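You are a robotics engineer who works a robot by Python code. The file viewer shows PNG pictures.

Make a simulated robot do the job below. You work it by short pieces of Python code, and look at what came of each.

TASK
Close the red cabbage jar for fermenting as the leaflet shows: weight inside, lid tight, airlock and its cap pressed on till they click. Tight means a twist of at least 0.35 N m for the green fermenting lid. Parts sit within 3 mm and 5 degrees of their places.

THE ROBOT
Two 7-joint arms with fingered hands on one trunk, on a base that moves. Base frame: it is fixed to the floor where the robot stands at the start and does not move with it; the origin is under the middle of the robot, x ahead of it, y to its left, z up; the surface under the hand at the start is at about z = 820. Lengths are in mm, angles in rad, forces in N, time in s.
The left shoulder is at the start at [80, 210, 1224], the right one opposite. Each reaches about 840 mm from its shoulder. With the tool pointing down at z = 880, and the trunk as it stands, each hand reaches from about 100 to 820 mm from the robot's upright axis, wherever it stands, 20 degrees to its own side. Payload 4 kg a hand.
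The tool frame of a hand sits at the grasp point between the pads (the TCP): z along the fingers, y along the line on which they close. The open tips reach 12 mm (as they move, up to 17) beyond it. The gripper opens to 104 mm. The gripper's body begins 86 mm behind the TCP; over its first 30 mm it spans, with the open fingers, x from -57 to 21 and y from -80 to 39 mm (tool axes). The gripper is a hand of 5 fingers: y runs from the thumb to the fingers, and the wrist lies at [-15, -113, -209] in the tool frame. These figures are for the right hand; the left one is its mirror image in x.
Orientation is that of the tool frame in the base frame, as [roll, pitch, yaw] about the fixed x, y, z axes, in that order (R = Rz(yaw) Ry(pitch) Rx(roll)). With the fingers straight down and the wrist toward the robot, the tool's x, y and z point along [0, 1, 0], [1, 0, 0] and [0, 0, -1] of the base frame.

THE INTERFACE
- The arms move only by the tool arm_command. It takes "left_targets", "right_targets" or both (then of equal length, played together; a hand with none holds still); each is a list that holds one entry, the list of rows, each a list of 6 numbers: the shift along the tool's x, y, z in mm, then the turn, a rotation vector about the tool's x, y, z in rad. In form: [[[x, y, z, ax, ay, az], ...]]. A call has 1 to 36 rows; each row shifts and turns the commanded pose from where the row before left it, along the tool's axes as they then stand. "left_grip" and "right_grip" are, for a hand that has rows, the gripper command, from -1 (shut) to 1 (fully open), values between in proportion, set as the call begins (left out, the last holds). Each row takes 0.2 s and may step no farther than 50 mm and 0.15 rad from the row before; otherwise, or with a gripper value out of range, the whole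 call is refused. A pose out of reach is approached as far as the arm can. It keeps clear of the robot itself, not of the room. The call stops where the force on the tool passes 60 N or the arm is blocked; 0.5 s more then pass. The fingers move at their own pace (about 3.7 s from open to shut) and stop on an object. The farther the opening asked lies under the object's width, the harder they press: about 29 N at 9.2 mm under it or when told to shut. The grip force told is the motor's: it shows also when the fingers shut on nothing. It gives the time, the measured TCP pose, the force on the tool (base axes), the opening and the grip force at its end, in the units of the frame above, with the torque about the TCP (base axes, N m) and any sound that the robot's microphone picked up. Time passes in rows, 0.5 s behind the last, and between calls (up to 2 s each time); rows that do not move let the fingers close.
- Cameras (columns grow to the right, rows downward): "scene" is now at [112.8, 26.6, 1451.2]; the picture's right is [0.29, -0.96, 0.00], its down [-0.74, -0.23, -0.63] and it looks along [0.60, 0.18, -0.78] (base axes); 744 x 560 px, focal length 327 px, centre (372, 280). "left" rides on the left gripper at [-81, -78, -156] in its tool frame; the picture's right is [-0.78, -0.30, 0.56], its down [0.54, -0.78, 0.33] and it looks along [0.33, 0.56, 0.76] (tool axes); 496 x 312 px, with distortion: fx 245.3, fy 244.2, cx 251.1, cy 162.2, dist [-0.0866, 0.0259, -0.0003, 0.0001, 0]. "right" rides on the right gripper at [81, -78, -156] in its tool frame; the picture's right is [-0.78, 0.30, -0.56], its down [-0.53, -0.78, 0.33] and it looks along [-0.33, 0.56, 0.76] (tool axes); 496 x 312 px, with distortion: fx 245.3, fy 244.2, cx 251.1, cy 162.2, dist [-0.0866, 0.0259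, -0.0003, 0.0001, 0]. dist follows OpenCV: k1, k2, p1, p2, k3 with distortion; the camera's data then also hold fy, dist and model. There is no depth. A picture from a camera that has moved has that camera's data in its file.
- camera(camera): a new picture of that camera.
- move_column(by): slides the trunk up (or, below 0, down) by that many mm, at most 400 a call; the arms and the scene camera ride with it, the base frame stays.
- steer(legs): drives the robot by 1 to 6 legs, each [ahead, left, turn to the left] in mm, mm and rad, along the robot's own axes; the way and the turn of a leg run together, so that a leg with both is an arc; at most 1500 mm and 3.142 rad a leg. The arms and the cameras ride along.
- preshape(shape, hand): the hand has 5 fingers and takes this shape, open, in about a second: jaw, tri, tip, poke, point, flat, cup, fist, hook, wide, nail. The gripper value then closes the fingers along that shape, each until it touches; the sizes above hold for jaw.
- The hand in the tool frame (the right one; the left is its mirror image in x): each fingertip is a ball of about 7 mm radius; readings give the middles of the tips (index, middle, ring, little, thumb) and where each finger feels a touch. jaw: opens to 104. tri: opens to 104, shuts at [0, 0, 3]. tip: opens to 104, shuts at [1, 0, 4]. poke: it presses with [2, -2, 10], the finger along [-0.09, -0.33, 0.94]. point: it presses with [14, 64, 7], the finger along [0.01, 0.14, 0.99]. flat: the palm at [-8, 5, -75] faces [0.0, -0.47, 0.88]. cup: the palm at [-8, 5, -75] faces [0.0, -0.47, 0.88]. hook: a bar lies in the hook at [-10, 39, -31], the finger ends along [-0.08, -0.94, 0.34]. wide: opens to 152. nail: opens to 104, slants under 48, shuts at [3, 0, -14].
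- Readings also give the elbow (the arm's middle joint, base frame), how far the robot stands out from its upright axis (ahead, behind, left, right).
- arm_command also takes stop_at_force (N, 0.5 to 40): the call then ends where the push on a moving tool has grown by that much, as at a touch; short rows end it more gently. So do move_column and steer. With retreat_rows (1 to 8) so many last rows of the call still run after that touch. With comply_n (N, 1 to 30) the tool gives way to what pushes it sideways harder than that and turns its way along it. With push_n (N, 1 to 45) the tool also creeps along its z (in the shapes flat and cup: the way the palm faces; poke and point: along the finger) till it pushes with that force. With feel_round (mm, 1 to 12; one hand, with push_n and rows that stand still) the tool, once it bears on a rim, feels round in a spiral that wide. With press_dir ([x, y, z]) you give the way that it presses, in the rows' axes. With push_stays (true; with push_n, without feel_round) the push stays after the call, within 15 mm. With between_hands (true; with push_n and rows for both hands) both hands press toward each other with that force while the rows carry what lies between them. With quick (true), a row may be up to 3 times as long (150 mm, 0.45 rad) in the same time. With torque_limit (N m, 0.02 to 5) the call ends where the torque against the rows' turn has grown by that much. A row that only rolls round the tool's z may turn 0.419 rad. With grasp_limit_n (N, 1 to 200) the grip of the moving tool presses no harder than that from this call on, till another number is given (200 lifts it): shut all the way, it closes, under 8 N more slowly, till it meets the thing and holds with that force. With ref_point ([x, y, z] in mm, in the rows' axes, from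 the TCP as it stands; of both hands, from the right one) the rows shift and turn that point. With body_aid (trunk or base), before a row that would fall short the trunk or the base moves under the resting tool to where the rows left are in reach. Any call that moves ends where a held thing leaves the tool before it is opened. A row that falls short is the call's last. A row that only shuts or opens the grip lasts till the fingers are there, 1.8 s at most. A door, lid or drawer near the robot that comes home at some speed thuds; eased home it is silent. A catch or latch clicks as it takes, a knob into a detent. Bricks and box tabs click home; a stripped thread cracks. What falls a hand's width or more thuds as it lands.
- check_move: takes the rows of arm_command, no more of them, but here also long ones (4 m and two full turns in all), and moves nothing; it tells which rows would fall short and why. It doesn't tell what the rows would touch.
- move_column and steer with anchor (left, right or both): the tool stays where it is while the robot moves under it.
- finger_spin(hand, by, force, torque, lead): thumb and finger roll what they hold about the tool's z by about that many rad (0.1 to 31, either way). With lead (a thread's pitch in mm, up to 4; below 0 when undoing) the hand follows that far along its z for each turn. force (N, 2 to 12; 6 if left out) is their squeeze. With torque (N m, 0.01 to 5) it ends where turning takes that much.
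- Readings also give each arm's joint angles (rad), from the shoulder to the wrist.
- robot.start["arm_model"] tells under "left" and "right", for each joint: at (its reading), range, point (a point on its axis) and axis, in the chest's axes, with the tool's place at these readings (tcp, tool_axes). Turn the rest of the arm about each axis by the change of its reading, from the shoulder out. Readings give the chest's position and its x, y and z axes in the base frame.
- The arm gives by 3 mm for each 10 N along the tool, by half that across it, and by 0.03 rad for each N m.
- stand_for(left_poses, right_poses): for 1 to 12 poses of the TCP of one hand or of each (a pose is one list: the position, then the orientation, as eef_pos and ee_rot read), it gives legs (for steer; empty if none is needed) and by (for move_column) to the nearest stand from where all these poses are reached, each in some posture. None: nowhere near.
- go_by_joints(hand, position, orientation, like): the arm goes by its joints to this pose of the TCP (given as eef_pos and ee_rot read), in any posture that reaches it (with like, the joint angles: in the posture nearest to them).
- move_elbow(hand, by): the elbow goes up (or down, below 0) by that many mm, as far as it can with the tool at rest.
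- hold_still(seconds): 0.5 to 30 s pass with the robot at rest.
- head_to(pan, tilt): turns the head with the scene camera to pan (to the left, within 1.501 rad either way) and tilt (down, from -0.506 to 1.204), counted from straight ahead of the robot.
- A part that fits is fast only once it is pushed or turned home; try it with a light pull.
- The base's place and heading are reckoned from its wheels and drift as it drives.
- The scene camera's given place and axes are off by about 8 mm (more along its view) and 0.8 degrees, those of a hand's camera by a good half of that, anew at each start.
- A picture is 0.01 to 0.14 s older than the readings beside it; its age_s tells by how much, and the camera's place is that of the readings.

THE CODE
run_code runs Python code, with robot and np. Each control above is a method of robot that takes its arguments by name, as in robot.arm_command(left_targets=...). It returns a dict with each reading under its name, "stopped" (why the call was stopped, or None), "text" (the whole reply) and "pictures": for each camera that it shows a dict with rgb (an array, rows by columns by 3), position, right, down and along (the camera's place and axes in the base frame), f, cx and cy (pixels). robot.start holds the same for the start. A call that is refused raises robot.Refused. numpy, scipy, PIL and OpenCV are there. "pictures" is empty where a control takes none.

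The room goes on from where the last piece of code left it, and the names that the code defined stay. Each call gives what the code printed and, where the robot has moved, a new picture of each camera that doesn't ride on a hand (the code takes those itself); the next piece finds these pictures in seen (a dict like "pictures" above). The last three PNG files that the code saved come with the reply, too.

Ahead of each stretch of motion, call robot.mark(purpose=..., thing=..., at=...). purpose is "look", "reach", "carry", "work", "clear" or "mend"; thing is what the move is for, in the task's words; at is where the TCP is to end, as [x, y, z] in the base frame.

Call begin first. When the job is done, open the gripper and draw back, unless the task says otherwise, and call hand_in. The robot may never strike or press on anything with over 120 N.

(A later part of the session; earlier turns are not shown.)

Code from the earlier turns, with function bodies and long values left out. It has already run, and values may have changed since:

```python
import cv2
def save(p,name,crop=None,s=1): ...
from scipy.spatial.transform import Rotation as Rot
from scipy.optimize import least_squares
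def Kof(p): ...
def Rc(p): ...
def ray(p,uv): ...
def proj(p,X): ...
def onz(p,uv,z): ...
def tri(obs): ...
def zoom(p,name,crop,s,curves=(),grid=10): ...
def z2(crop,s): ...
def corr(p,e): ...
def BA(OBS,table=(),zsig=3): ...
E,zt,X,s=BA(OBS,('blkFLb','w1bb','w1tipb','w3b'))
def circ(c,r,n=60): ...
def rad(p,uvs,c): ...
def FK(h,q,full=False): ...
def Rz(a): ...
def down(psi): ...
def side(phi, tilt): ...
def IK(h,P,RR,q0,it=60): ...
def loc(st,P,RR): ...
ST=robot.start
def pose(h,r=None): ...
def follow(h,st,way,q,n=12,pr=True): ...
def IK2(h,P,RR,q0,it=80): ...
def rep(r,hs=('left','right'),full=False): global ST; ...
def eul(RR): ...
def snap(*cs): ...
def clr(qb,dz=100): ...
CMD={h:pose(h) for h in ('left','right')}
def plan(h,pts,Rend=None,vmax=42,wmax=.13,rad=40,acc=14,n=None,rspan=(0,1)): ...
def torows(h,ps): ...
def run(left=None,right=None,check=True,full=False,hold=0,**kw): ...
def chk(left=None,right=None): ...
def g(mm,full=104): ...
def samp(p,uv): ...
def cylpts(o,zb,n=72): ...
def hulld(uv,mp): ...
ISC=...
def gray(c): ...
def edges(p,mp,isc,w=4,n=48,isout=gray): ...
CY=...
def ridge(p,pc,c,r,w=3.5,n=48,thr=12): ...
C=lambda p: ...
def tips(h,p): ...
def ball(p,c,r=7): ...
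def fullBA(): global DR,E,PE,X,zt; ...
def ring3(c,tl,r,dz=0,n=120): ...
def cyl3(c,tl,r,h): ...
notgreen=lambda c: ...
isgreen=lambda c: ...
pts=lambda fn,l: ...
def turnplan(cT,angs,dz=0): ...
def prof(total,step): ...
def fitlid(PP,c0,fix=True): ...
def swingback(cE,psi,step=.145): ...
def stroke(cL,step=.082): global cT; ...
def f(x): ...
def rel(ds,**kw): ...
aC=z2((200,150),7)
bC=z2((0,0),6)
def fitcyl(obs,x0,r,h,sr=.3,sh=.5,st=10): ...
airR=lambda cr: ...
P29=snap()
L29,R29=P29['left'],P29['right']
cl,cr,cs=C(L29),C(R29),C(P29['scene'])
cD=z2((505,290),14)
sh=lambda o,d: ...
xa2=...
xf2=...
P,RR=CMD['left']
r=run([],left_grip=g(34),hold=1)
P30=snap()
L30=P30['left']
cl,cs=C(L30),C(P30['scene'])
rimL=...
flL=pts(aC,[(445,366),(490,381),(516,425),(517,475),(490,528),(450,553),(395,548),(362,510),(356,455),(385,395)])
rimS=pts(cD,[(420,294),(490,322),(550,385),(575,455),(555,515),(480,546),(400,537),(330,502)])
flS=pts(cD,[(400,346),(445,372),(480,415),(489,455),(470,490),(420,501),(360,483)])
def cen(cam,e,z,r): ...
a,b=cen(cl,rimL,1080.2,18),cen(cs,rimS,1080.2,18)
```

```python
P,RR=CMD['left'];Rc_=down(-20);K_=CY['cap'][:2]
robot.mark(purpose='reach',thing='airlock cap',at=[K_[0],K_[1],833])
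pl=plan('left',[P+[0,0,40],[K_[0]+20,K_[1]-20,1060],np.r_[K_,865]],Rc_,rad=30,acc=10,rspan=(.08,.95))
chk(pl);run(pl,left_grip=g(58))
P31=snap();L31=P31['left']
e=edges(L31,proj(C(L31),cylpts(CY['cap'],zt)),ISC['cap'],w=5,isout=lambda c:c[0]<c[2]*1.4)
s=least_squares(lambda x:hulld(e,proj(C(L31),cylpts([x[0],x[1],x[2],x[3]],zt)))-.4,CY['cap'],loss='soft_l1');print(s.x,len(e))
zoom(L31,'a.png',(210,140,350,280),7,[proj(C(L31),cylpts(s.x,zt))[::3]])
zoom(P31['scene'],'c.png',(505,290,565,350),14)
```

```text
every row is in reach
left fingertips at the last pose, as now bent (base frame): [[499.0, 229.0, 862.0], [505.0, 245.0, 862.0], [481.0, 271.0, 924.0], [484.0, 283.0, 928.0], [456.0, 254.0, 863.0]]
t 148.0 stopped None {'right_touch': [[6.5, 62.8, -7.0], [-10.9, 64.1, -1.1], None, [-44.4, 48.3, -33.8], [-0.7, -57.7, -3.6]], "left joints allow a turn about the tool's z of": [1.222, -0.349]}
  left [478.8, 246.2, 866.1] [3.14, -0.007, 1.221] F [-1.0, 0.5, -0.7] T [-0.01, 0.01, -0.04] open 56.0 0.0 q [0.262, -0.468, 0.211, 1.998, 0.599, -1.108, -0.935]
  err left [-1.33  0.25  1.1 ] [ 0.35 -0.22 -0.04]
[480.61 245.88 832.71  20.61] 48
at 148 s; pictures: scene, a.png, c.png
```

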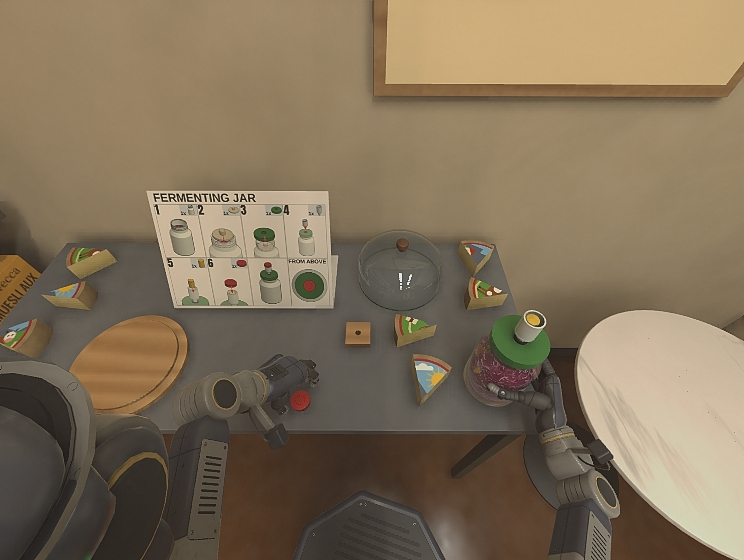

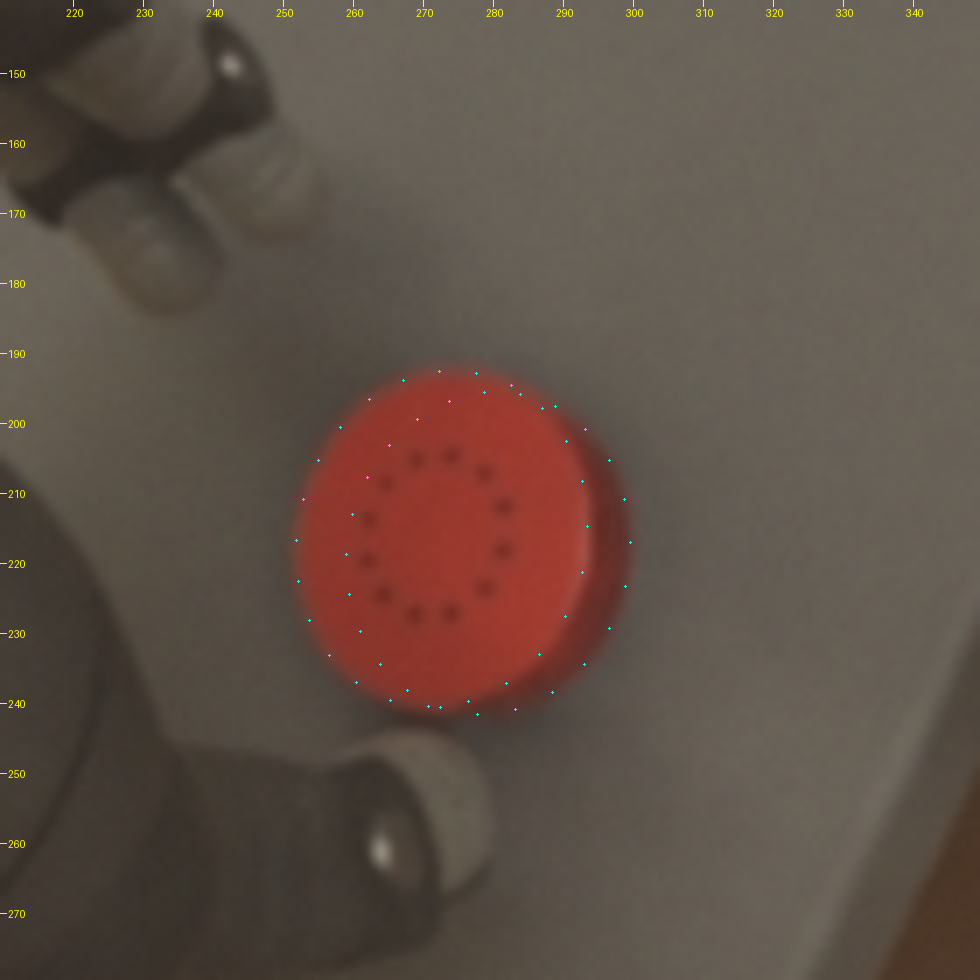

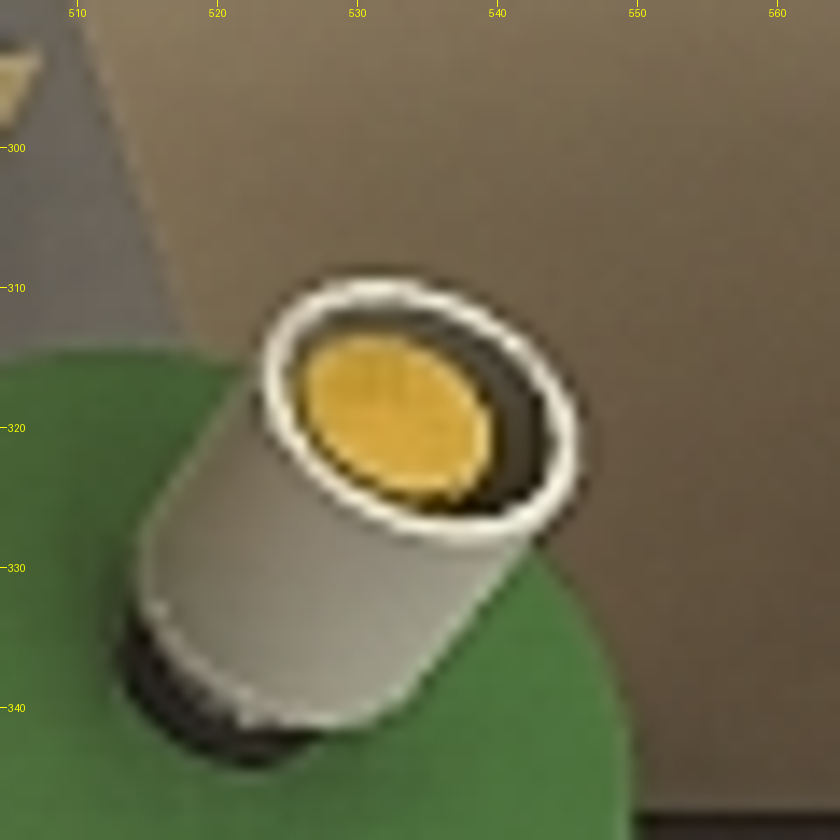

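```python
tg=np.array([480.7,245.9,831.0])-Rc_@[0,-.7,0]
pl=plan('left',[tg+[0,0,20],tg+[0,0,7]],Rc_,vmax=5,acc=5,rad=8)+[(tg+[0,0,z],Rc_) for z in (5,3.5,2.2,1,0)]
r=chk(pl);assert 'every row is in reach' in r
run(pl,stop_at_force=2.5)
print(ST['left_fingertips'])
```

```text
every row is in reach
left fingertips at the last pose, as now bent (base frame): [[512.0, 224.0, 828.0], [518.0, 240.0, 828.0], [483.0, 271.0, 887.0], [486.0, 282.0, 894.0], [446.0, 257.0, 829.0]]
t 150.6 stopped None {'left_touch': [None, [12.6, 34.3, 12.5], None, None, None], 'right_touch': [[6.1, 62.6, -6.6], [-11.4, 63.4, -1.1], None, [-44.1, 47.7, -33.1], [-0.2, -58.8, -3.6]], "left joints allow a turn about the tool's z of": [1.396, -0.349]}
  left [482.0, 244.0, 832.2] [3.14, 0.006, 1.223] F [-0.3, -1.1, 0.7] T [0.01, -0.01, -0.03] open 56.0 0.0 q [0.253, -0.449, 0.206, 1.876, 0.625, -1.023, -0.986]
  err left [ 0.64 -1.66  1.2 ] [-0.35  0.03  0.07]
[[-8.6, 35.8, 3.8], [8.0, 35.7, 4.7], [24.8, -7.2, -54.9], [36.7, -8.0, -62.0], [-0.2, -36.6, 3.0]]
at 151 s; pictures: scene
```

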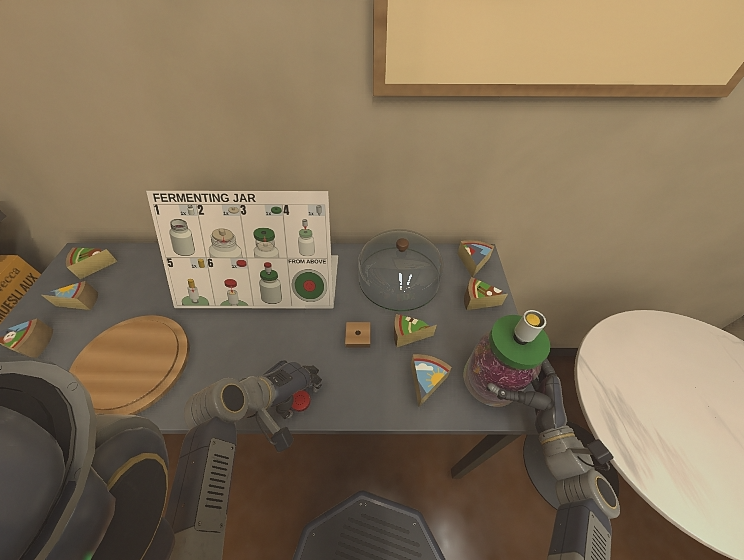

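```python
rel([[-.4,.8,.3]],left_grip=-1,grasp_limit_n=13,hold=6)
print(ST['left_fingertips'])
P32=snap('left');L32=P32['left']
zoom(L32,'a.png',(200,140,340,280),7,[proj(C(L32),cylpts([480.6,245.9,832,20.6],zt))[::3]])
```

```text
t 153.4 stopped None {'left_mean force': [0.33, -0.05, 0.7], 'left_touch': [[-8.2, 19.7, 3.8], [8.2, 18.7, 3.2], None, None, [-0.4, -20.1, 2.6]], 'right_mean force': [-1.79, -1.16, -0.31], 'right_touch': [[6.2, 62.9, -8.3], [-11.7, 63.4, -1.0], None, [-43.9, 48.0, -33.6], [-0.7, -57.6, -4.0]], "left joints allow a turn about the tool's z of": [1.396, -0.349]}
  left [482.4, 245.0, 832.8] [3.139, 0.005, 1.224] F [1.0, 0.9, 0.8] T [-0.03, 0.0, 0.0] open 33.8 13.4 q [0.255, -0.449, 0.208, 1.876, 0.627, -1.025, -0.988]
  err left [ 1.19 -0.8   1.02] [-0.18 -0.05  0.1 ]
[[-9.3, 23.2, 4.1], [8.9, 24.4, 4.1], [24.9, -5.1, -65.1], [37.7, -5.1, -70.1], [-0.2, -25.9, 2.5]]
at 153 s; pictures: scene, a.png
```

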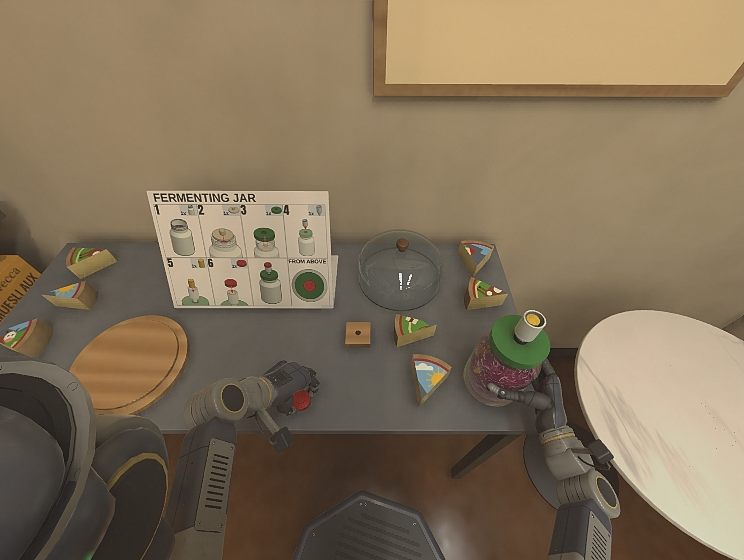

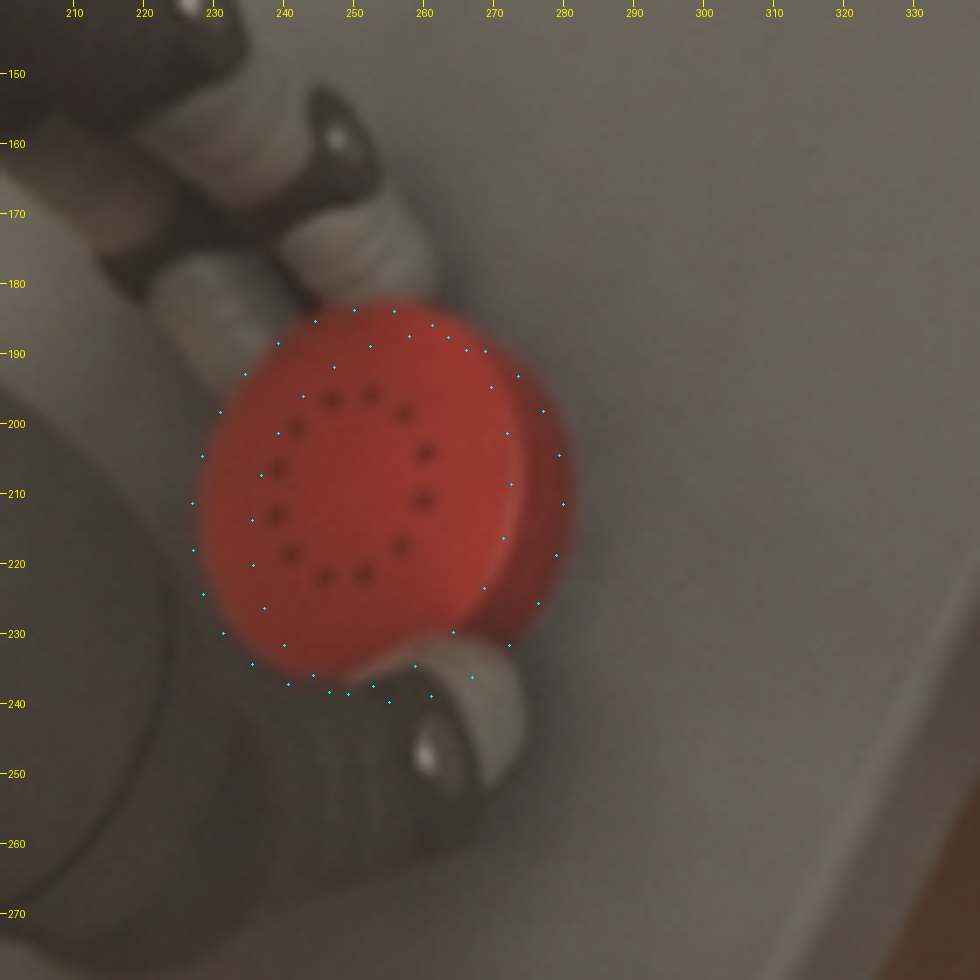

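```python
P,RR=CMD['left'];Rj=down(-50)
tg=np.r_[650.8,-147.6,1100]-Rj@[0,-.5,0]
pl=plan('left',[P+[0,0,140],[585,20,1135],[tg[0],tg[1],1135],tg],Rj,vmax=36,rad=60,acc=7,rspan=(.15,.9))
r=chk(pl);assert 'every row is in reach' in r
robot.mark(purpose='carry',thing='airlock cap',at=[tg[0],tg[1],1084])
run(pl,hold=1)
P33=snap();L33,R33=P33['left'],P33['right']
zoom(L33,'a.png',(200,140,340,280),7);zoom(R33,'b.png',(0,0,160,150),6)
zoom(P33['scene'],'c.png',(505,290,565,350),14)
```

```text
every row is in reach
left fingertips at the last pose, as now bent (base frame): [[658.0, -172.0, 1095.0], [672.0, -161.0, 1095.0], [666.0, -129.0, 1164.0], [675.0, -121.0, 1170.0], [633.0, -128.0, 1096.0]]
t 159.2 stopped None {'left_touch': [[-7.0, 20.1, 3.9], [6.9, 19.1, 3.8], None, None, [-0.6, -20.6, 2.8]], 'right_touch': [[5.4, 62.6, -8.5], [-11.5, 63.8, -1.1], None, [-42.8, 55.2, -25.5], [-0.4, -57.6, -4.5]], "left joints allow a turn about the tool's z of": [1.745, -2.269]}
  left [649.3, -148.3, 1099.5] [3.139, 0.004, 0.7] F [-1.1, 0.2, -0.3] T [-0.02, 0.01, -0.01] open 33.3 12.8 q [-0.497, 0.831, -0.25, 1.442, 0.272, -1.593, -0.042]
  err left [-1.82 -0.32 -0.5 ] [-0.26  0.08  0.11]
at 159 s; pictures: scene, a.png, b.png, c.png
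```

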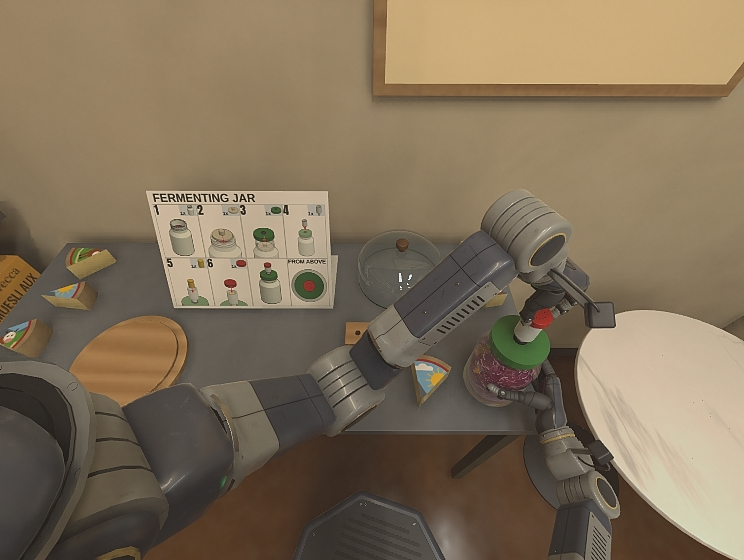

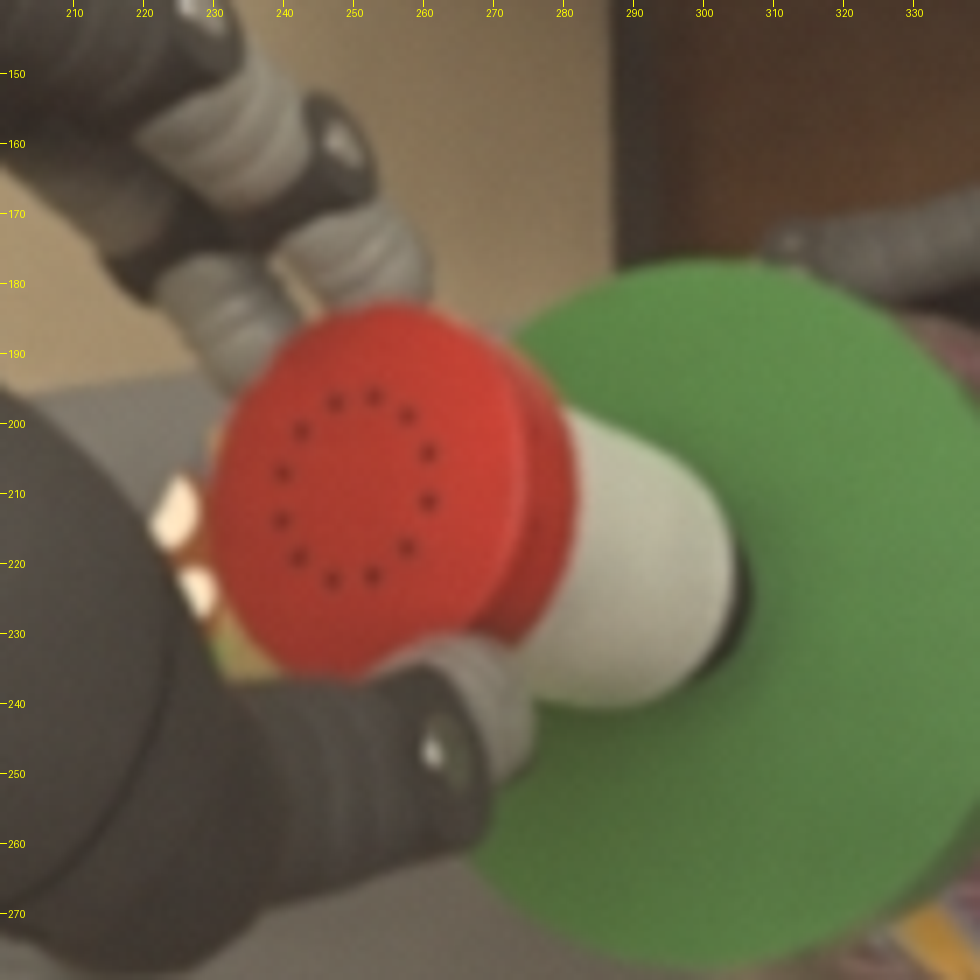

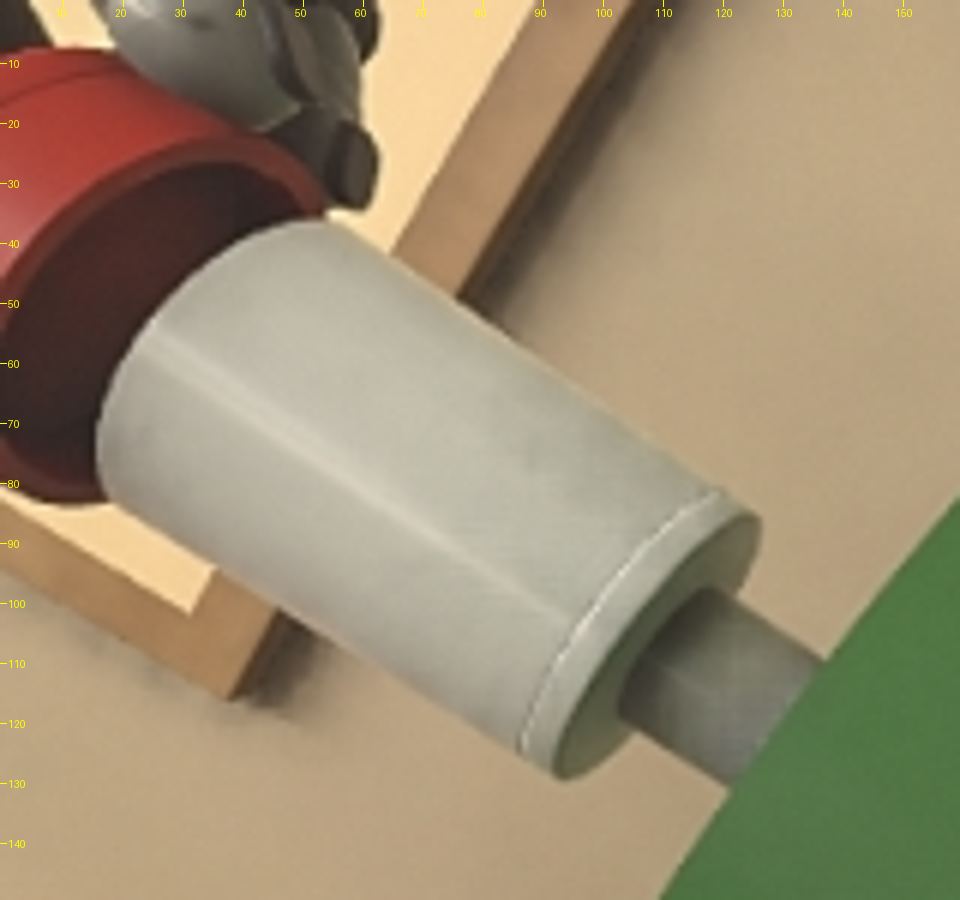

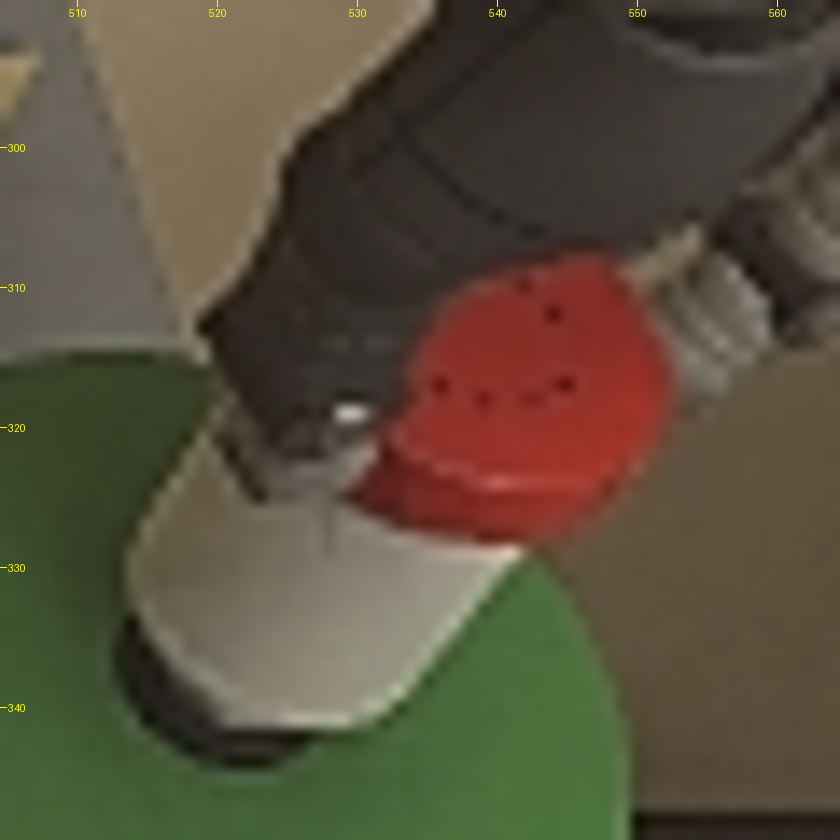

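```python
aE=z2((200,140),7);cl,cr=C(L33),C(R33)
aR=[(cr,'t',pts(bC,[(315,220),(265,228),(205,264),(145,327),(106,392),(96,450),(113,500)])),(cr,'s',pts(bC,[(420,275),(560,376),(680,465),(170,540),(330,642),(470,726)])),(cr,'b',pts(bC,[(762,531),(747,573),(567,780),(554,750),(582,680),(652,585),(722,519)]))]
xa=fitcyl([(cl,'s',pts(aE,[(590,412),(660,445),(712,492),(733,565),(715,640),(670,693),(605,708),(550,700)]))]+aR,[650,-148,1080],18,46.1,st=.5)
xc=fitcyl([(cl,'t',pts(aE,[(390,300),(450,317),(500,370),(526,460),(515,550),(478,620),(320,678),(255,648),(215,580),(207,505),(228,425),(275,355),(330,315)])),(cl,'b',pts(aE,[(560,400),(579,480),(570,560),(535,627)])),
 (cr,'b',pts(bC,[(225,136),(280,153),(318,200),(170,145),(90,190),(30,252),(3,290),(20,490),(70,504),(100,503)])),(cr,'t',pts(bC,[(70,47),(20,52)]))],[650,-148,1098],20.7,11.3)
```

```text
top [ 651.46 -147.98 1081.74] bottom [ 651.21 -148.1  1035.83] tilt [-0.14  0.31] r,h [17.88 45.91] res 0.35
top [ 649.61 -148.18 1099.9 ] bottom [ 649.55 -148.63 1088.28] tilt [-2.24  0.29] r,h [20.61 11.62] res 0.3
at 159 s; pictures: none, as the robot has not moved
```

```python
Pm,Rm_=pose('left');cb=ring3(xc[:3],xc[3:5],0,-xc[6])[0];kT=Rm_.T@(cb-Pm)
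P,RR=CMD['left'];c=P+RR@kT;d=np.r_[xa[:2]-cb[:2],0];pl=[]
for t,z in [(.4,.7),(.8,1.7),(1,3),(1,4.5)]+[(1,z) for z in np.arange(6.5,21,2)]:
    r=Rot.from_rotvec(-t*.8*np.r_[xc[3:5],0]).as_matrix()@RR
    pl.append((c+t*d-[0,0,z]-r@kT,r))
robot.mark(purpose='work',thing='airlock cap',at=(pl[-1][0]+[0,0,5]).tolist())
r=run(pl,stop_at_force=5);print(r.get('heard'),[l for l in r['text'].splitlines() if 'heard' in l])
P,RR=pose('left');print('cap bottom',P+RR@kT)
P34=snap('left','right');L34,R34=P34['left'],P34['right']
zoom(L34,'a.png',(200,140,340,280),7);zoom(R34,'b.png',(0,0,160,150),6)
```

```text
t 161.4 stopped stopped in row 9 (left hand): the force on the tool changed by as much as was asked; the commanded pose now lies on the row's line, as far along as the tool got {'left_touch': [[-6.9, 17.2, 3.8], [7.2, 18.4, 2.6], None, None, [0.0, -21.8, 3.5]], 'right_touch': [[6.2, 63.8, -7.8], [-10.9, 64.2, -0.8], None, [-43.5, 54.8, -26.6], [0.2, -56.3, -3.0]], "left joints allow a turn about the tool's z of": [1.745, -2.269], 'stopped in row 9 (left hand)': "the force on the tool changed by as much as was asked; the commanded pose now lies on the row's line, as far along as the tool got"}
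  left [651.2, -148.2, 1091.5] [-3.12, -0.022, 0.698] F [-0.4, -0.4, 1.7] T [-0.05, -0.02, -0.05] open 32.9 12.6 q [-0.501, 0.834, -0.267, 1.417, 0.25, -1.592, -0.045]
  err left [-1.06 -0.39 12.2 ] [ 0.07  0.03 -0.04]
None []
cap bottom [ 651.5  -148.14 1080.28]
at 161 s; pictures: scene, a.png, b.png
```

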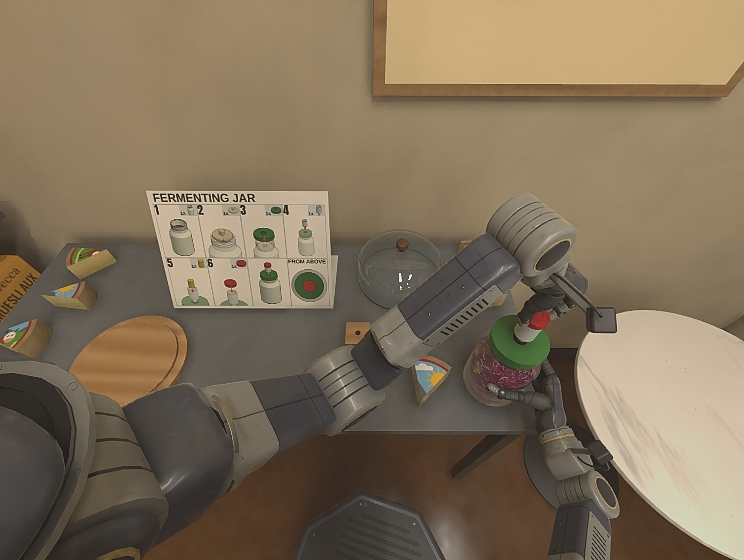

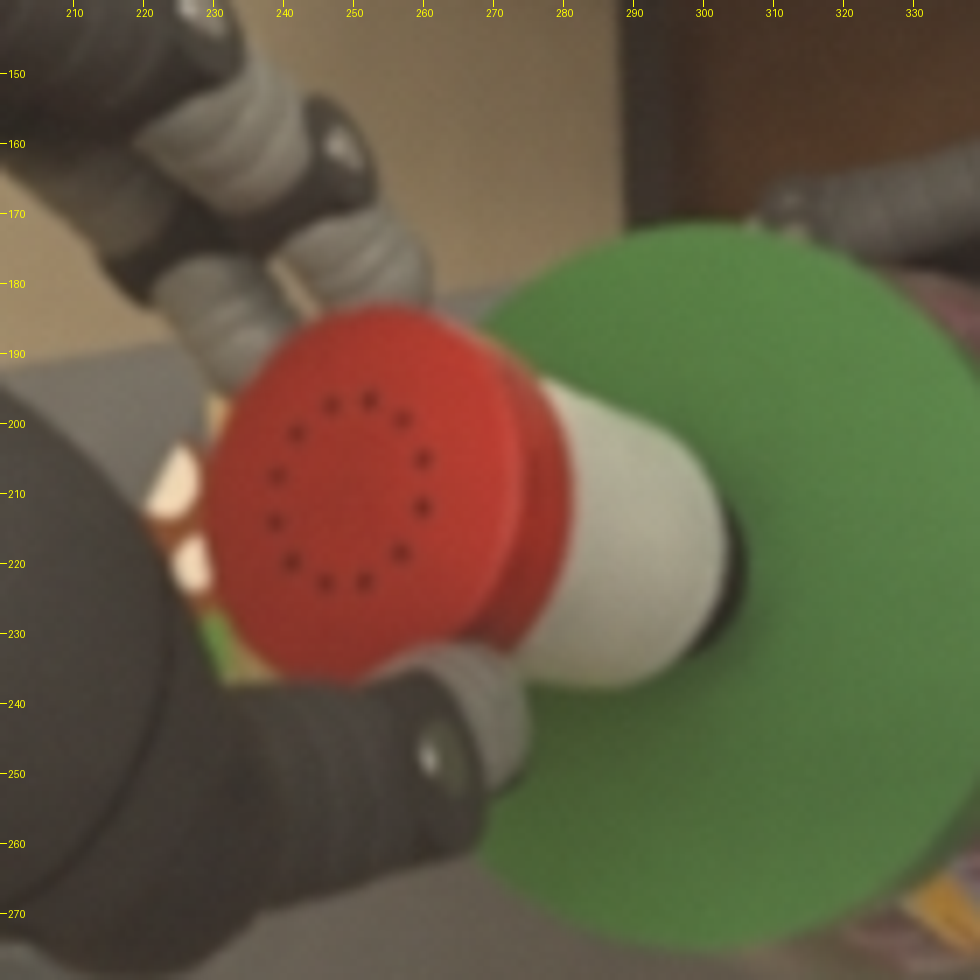

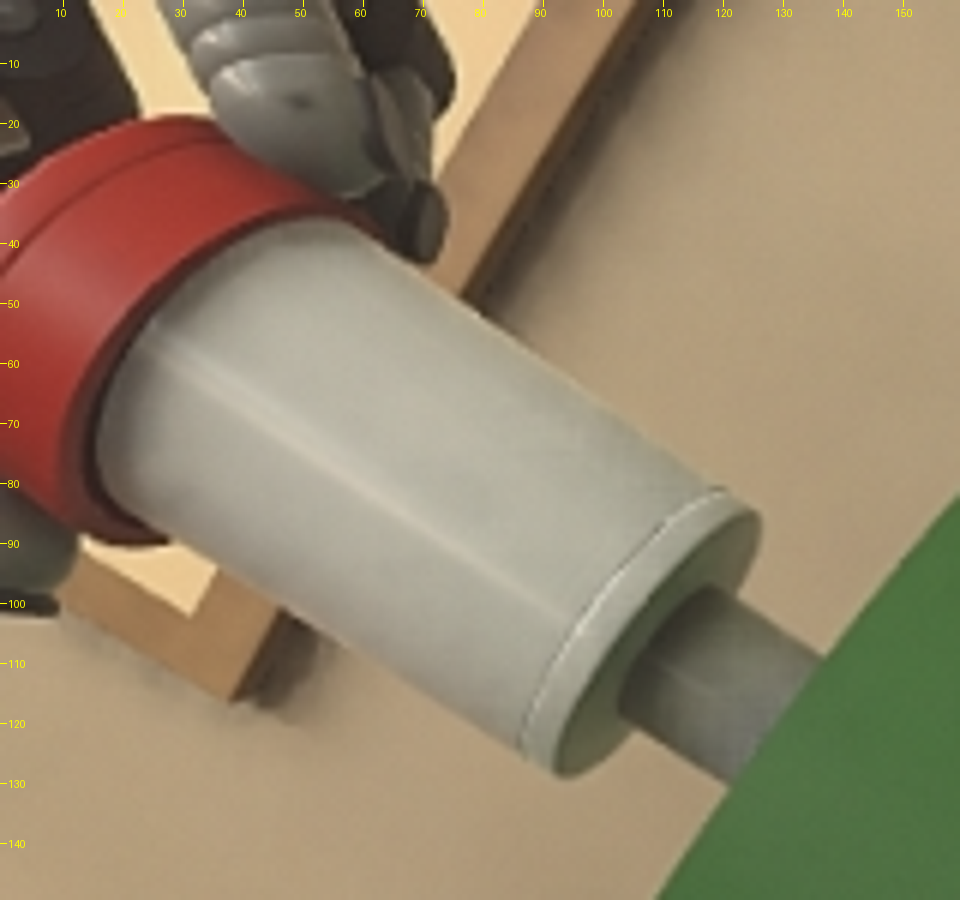

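```python
cl,cr=C(L34),C(R34)
zoom(R34,'b.png',(0,10,90,105),12)
aR=[(cr,'s',pts(bC,[(420,273),(560,374),(680,463),(200,557),(330,641),(470,725)])),(cr,'b',pts(bC,[(762,529),(747,571),(567,778),(554,748),(582,678),(652,583),(722,517)]))]
xa=fitcyl([(cl,'s',pts(aE,[(570,386),(660,425),(708,472),(727,545),(710,620),(665,673),(600,688),(545,681)]))]+aR,[650,-148,1080],18,46.0,sh=.1,st=.5)
xc=fitcyl([(cl,'t',pts(aE,[(385,303),(445,320),(495,375),(521,465),(510,555),(473,625),(315,681),(250,651),(210,583),(202,508),(223,428),(270,358),(325,318)])),(cl,'b',pts(aE,[(555,405),(573,485),(565,565),(530,632)])),
 (cr,'b',pts(bC,[(320,202),(365,217),(255,213),(175,262),(110,335),(68,415),(60,475),(85,530),(135,546),(165,543)])),(cr,'t',pts(bC,[(175,115),(110,125),(50,155),(5,191)]))],[650,-148,1092],20.65,11.6)
```

```text
top [ 650.76 -148.4  1081.58] bottom [ 650.38 -148.48 1035.58] tilt [-0.09  0.46] r,h [17.87 46.  ] res 0.32
top [ 650.06 -147.41 1093.23] bottom [ 650.09 -147.44 1081.59] tilt [-0.14 -0.13] r,h [20.56 11.64] res 0.28
at 161 s; pictures: b.png
```

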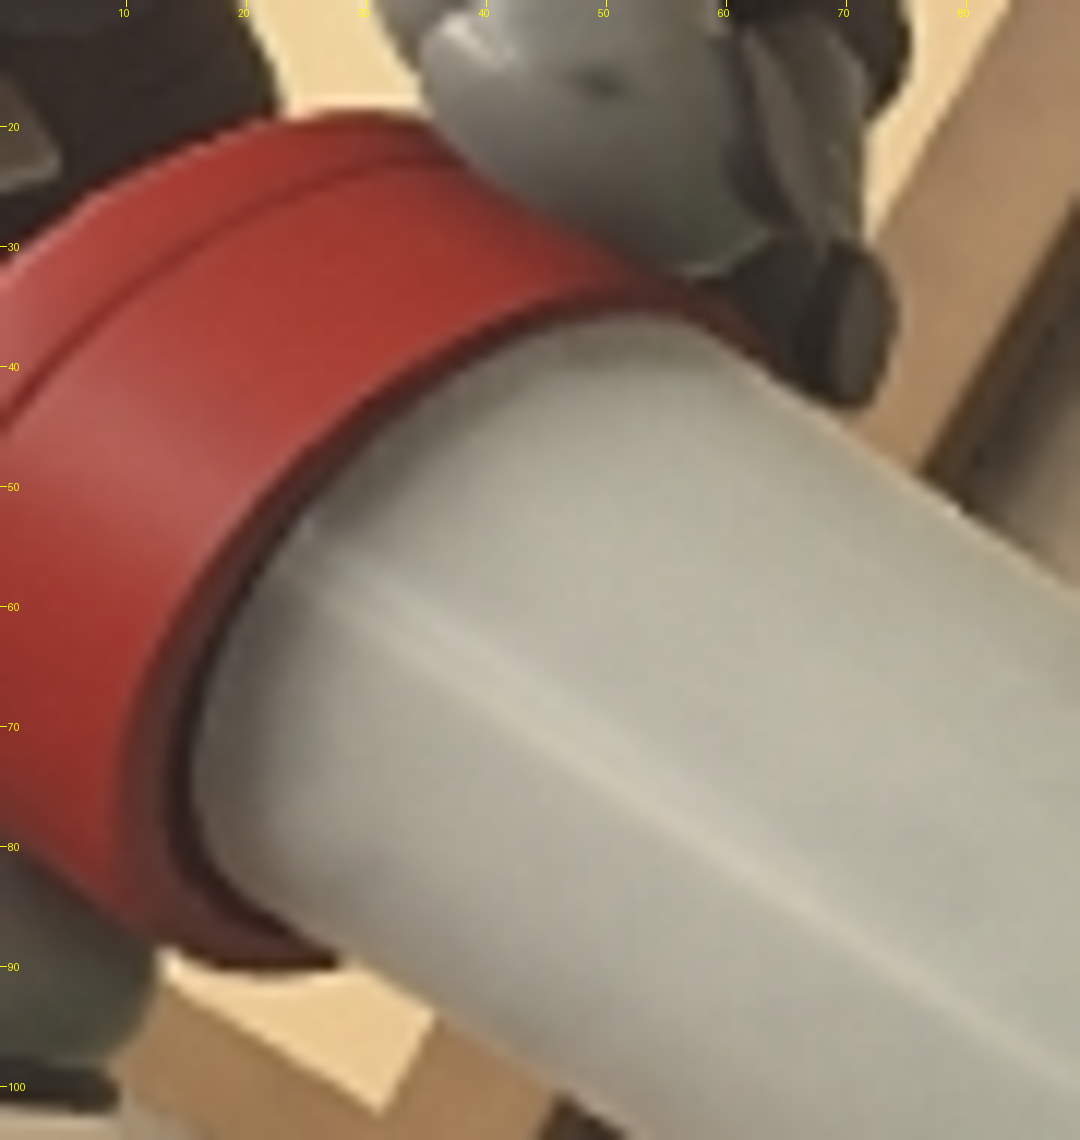

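```python
rel([[.35,-.5,.8],[.75,-1.05,.8]])
P35=snap('left','right');L35,R35=P35['left'],P35['right']
zoom(R35,'b.png',(0,10,90,105),12);zoom(L35,'a.png',(200,140,340,280),7)
```

```text
t 162.1 stopped None {'left_touch': [[-7.1, 18.3, 2.9], [7.1, 18.9, 3.1], None, None, [-0.4, -21.6, 2.6]], 'right_touch': [[6.3, 62.2, -8.0], [-11.5, 63.6, -2.3], None, [-43.7, 55.1, -25.9], [-0.2, -57.8, -2.6]], "left joints allow a turn about the tool's z of": [1.745, -2.269]}
  left [652.3, -148.5, 1092.8] [-3.12, -0.022, 0.698] F [-0.1, 0.1, -0.5] T [0.0, -0.01, 0.01] open 32.9 13.0 q [-0.501, 0.84, -0.265, 1.408, 0.251, -1.592, -0.045]
  err left [0.35 0.75 0.5 ] [0. 0. 0.]
at 162 s; pictures: scene, b.png, a.png
```

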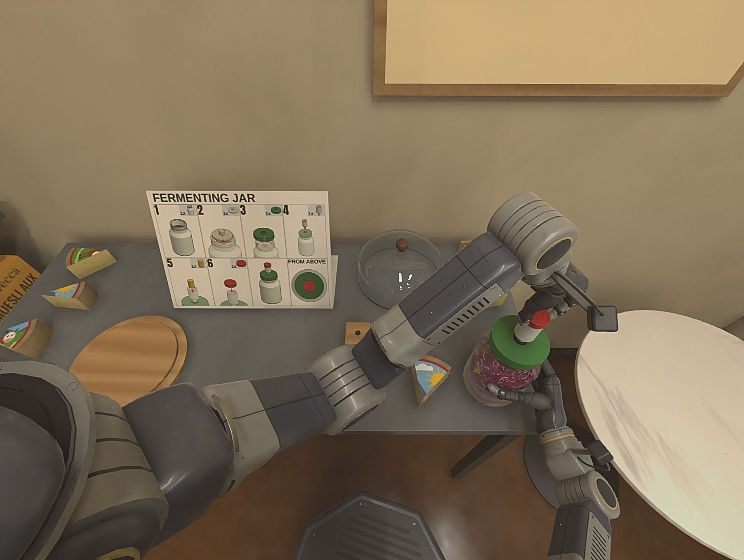

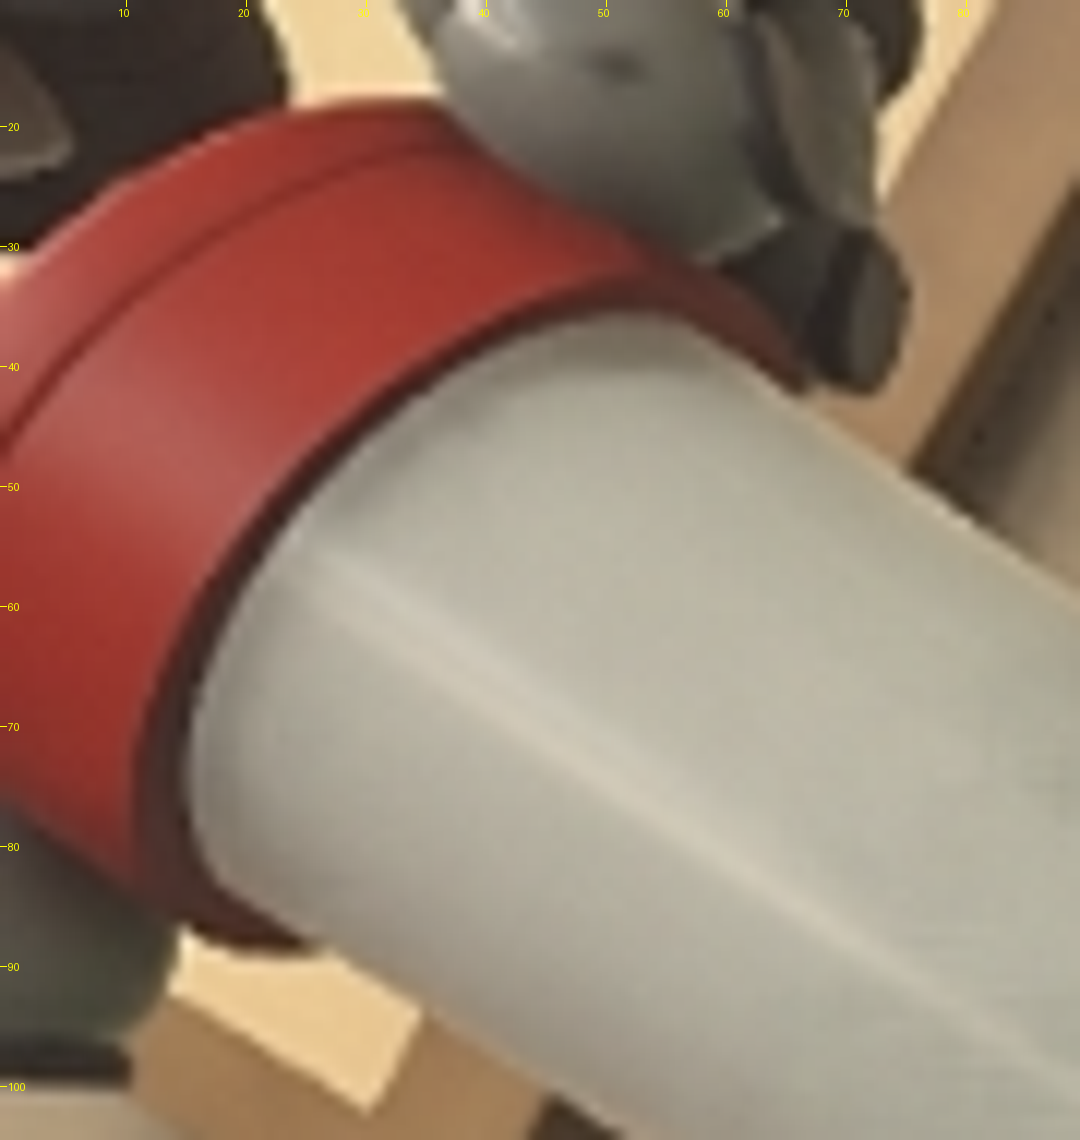

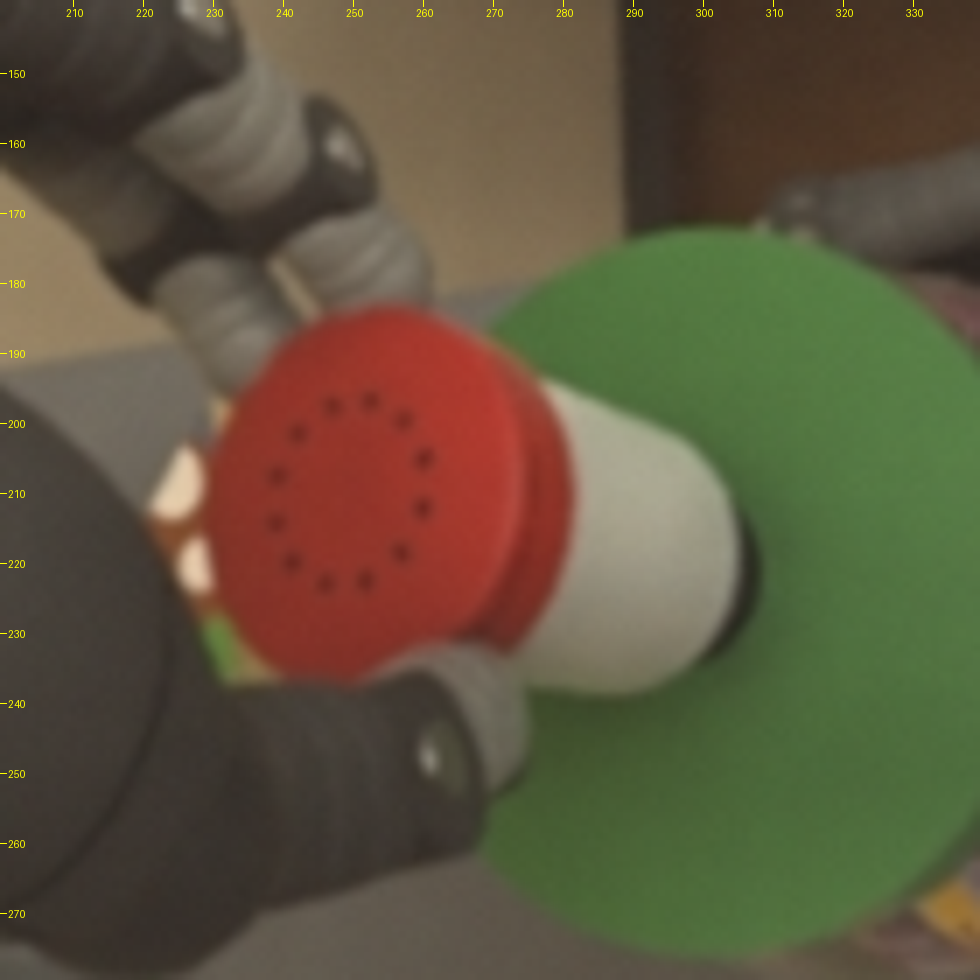

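```python
cl,cr=C(L35),C(R35);bF=z2((0,10),12)
def shift(p,q,box):
    a=cv2.cvtColor(np.asarray(p['rgb']).astype(np.uint8),cv2.COLOR_RGB2GRAY).astype(np.float32);b=cv2.cvtColor(np.asarray(q['rgb']).astype(np.uint8),cv2.COLOR_RGB2GRAY).astype(np.float32)
    W=np.array([[1,0,box[0]],[0,1,box[1]]],np.float32)
    _,W=cv2.findTransformECC(a[box[1]:box[3],box[0]:box[2]].copy(),b,W,cv2.MOTION_TRANSLATION,(3,100,1e-5),None,1);return W[:,2]-box[:2]
sAR,sAL,sCL=shift(R34,R35,(80,75,135,135)),shift(L34,L35,(284,195,310,245)),shift(L34,L35,(234,186,278,228));print(sAR,sAL,sCL)
xa=fitcyl([(cl,'s',pts(aE,[(570,386),(660,425),(708,472),(727,545),(710,620),(665,673),(600,688),(545,681)])+sAL)]+[(cr,k,e+sAR) for _,k,e in aR],[650,-148,1080],18,46.0,sh=.1,st=.5)
xc=fitcyl([(cl,'t',sCL+pts(aE,[(385,303),(445,320),(495,375),(521,465),(510,555),(473,625),(315,681),(250,651),(210,583),(202,508),(223,428),(270,358),(325,318)])),(cl,'b',sCL+pts(aE,[(555,405),(573,485),(565,565),(530,632)])),
 (cr,'b',pts(bF,[(640,275),(740,305),(790,355),(520,305),(380,397),(260,508),(170,640),(132,770),(142,880),(190,933),(260,954),(305,953)])),(cr,'t',pts(bF,[(400,98),(280,107),(160,163),(40,245)]))],[650,-148,1092],20.6,11.6)
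```

```text
[-0.22  0.08] [1.91 0.78] [0.15 0.01]
top [ 650.39 -148.66 1080.85] bottom [ 649.95 -148.68 1034.85] tilt [-0.02  0.55] r,h [17.74 46.  ] res 0.43
top [ 651.63 -147.92 1092.17] bottom [ 651.53 -147.7  1080.62] tilt [1.13 0.48] r,h [20.59 11.56] res 0.3
at 162 s; pictures: none, as the robot has not moved
```

```python
r=rel([[-.9,-.8,0],[-.9,-.8,-.3],[-.9,-.8,-1],[-.9,-.8,-2]]+[[-.9,-.8,-z] for z in np.arange(3.5,16,1.5)],stop_at_force=6);print([l for l in r['text'].splitlines() if 'heard' in l])
P,RR=pose('left');print('cap bottom',P+RR@kT)
P36=snap('left','right');L36,R36=P36['left'],P36['right']
zoom(R36,'b.png',(0,10,90,105),12);zoom(L36,'a.png',(200,140,340,280),7)
```

```text
t 165.0 stopped stopped in row 12 (left hand): the force on the tool changed by as much as was asked; the commanded pose now lies on the row's line, as far along as the tool got {'left_touch': [[-7.5, 17.6, 3.9], [7.7, 19.2, 3.7], None, None, [0.3, -22.0, 2.4]], 'right_touch': [[6.8, 63.4, -8.5], [-12.0, 63.8, -1.6], None, [-43.9, 48.5, -35.1], [-0.5, -58.2, -3.9]], "left joints allow a turn about the tool's z of": [1.745, -2.269], 'stopped in row 12 (left hand)': "the force on the tool changed by as much as was asked; the commanded pose now lies on the row's line, as far along as the tool got"}
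  left [651.7, -149.1, 1084.6] [-3.12, -0.021, 0.699] F [0.6, 0.4, 1.9] T [-0.02, 0.0, -0.02] open 33.2 13.4 q [-0.503, 0.822, -0.269, 1.41, 0.246, -1.573, -0.045]
  err left [0.51 0.65 7.6 ] [-0.04  0.04  0.06]
[]
cap bottom [ 651.99 -149.04 1073.38]
at 165 s; pictures: scene, b.png, a.png
```

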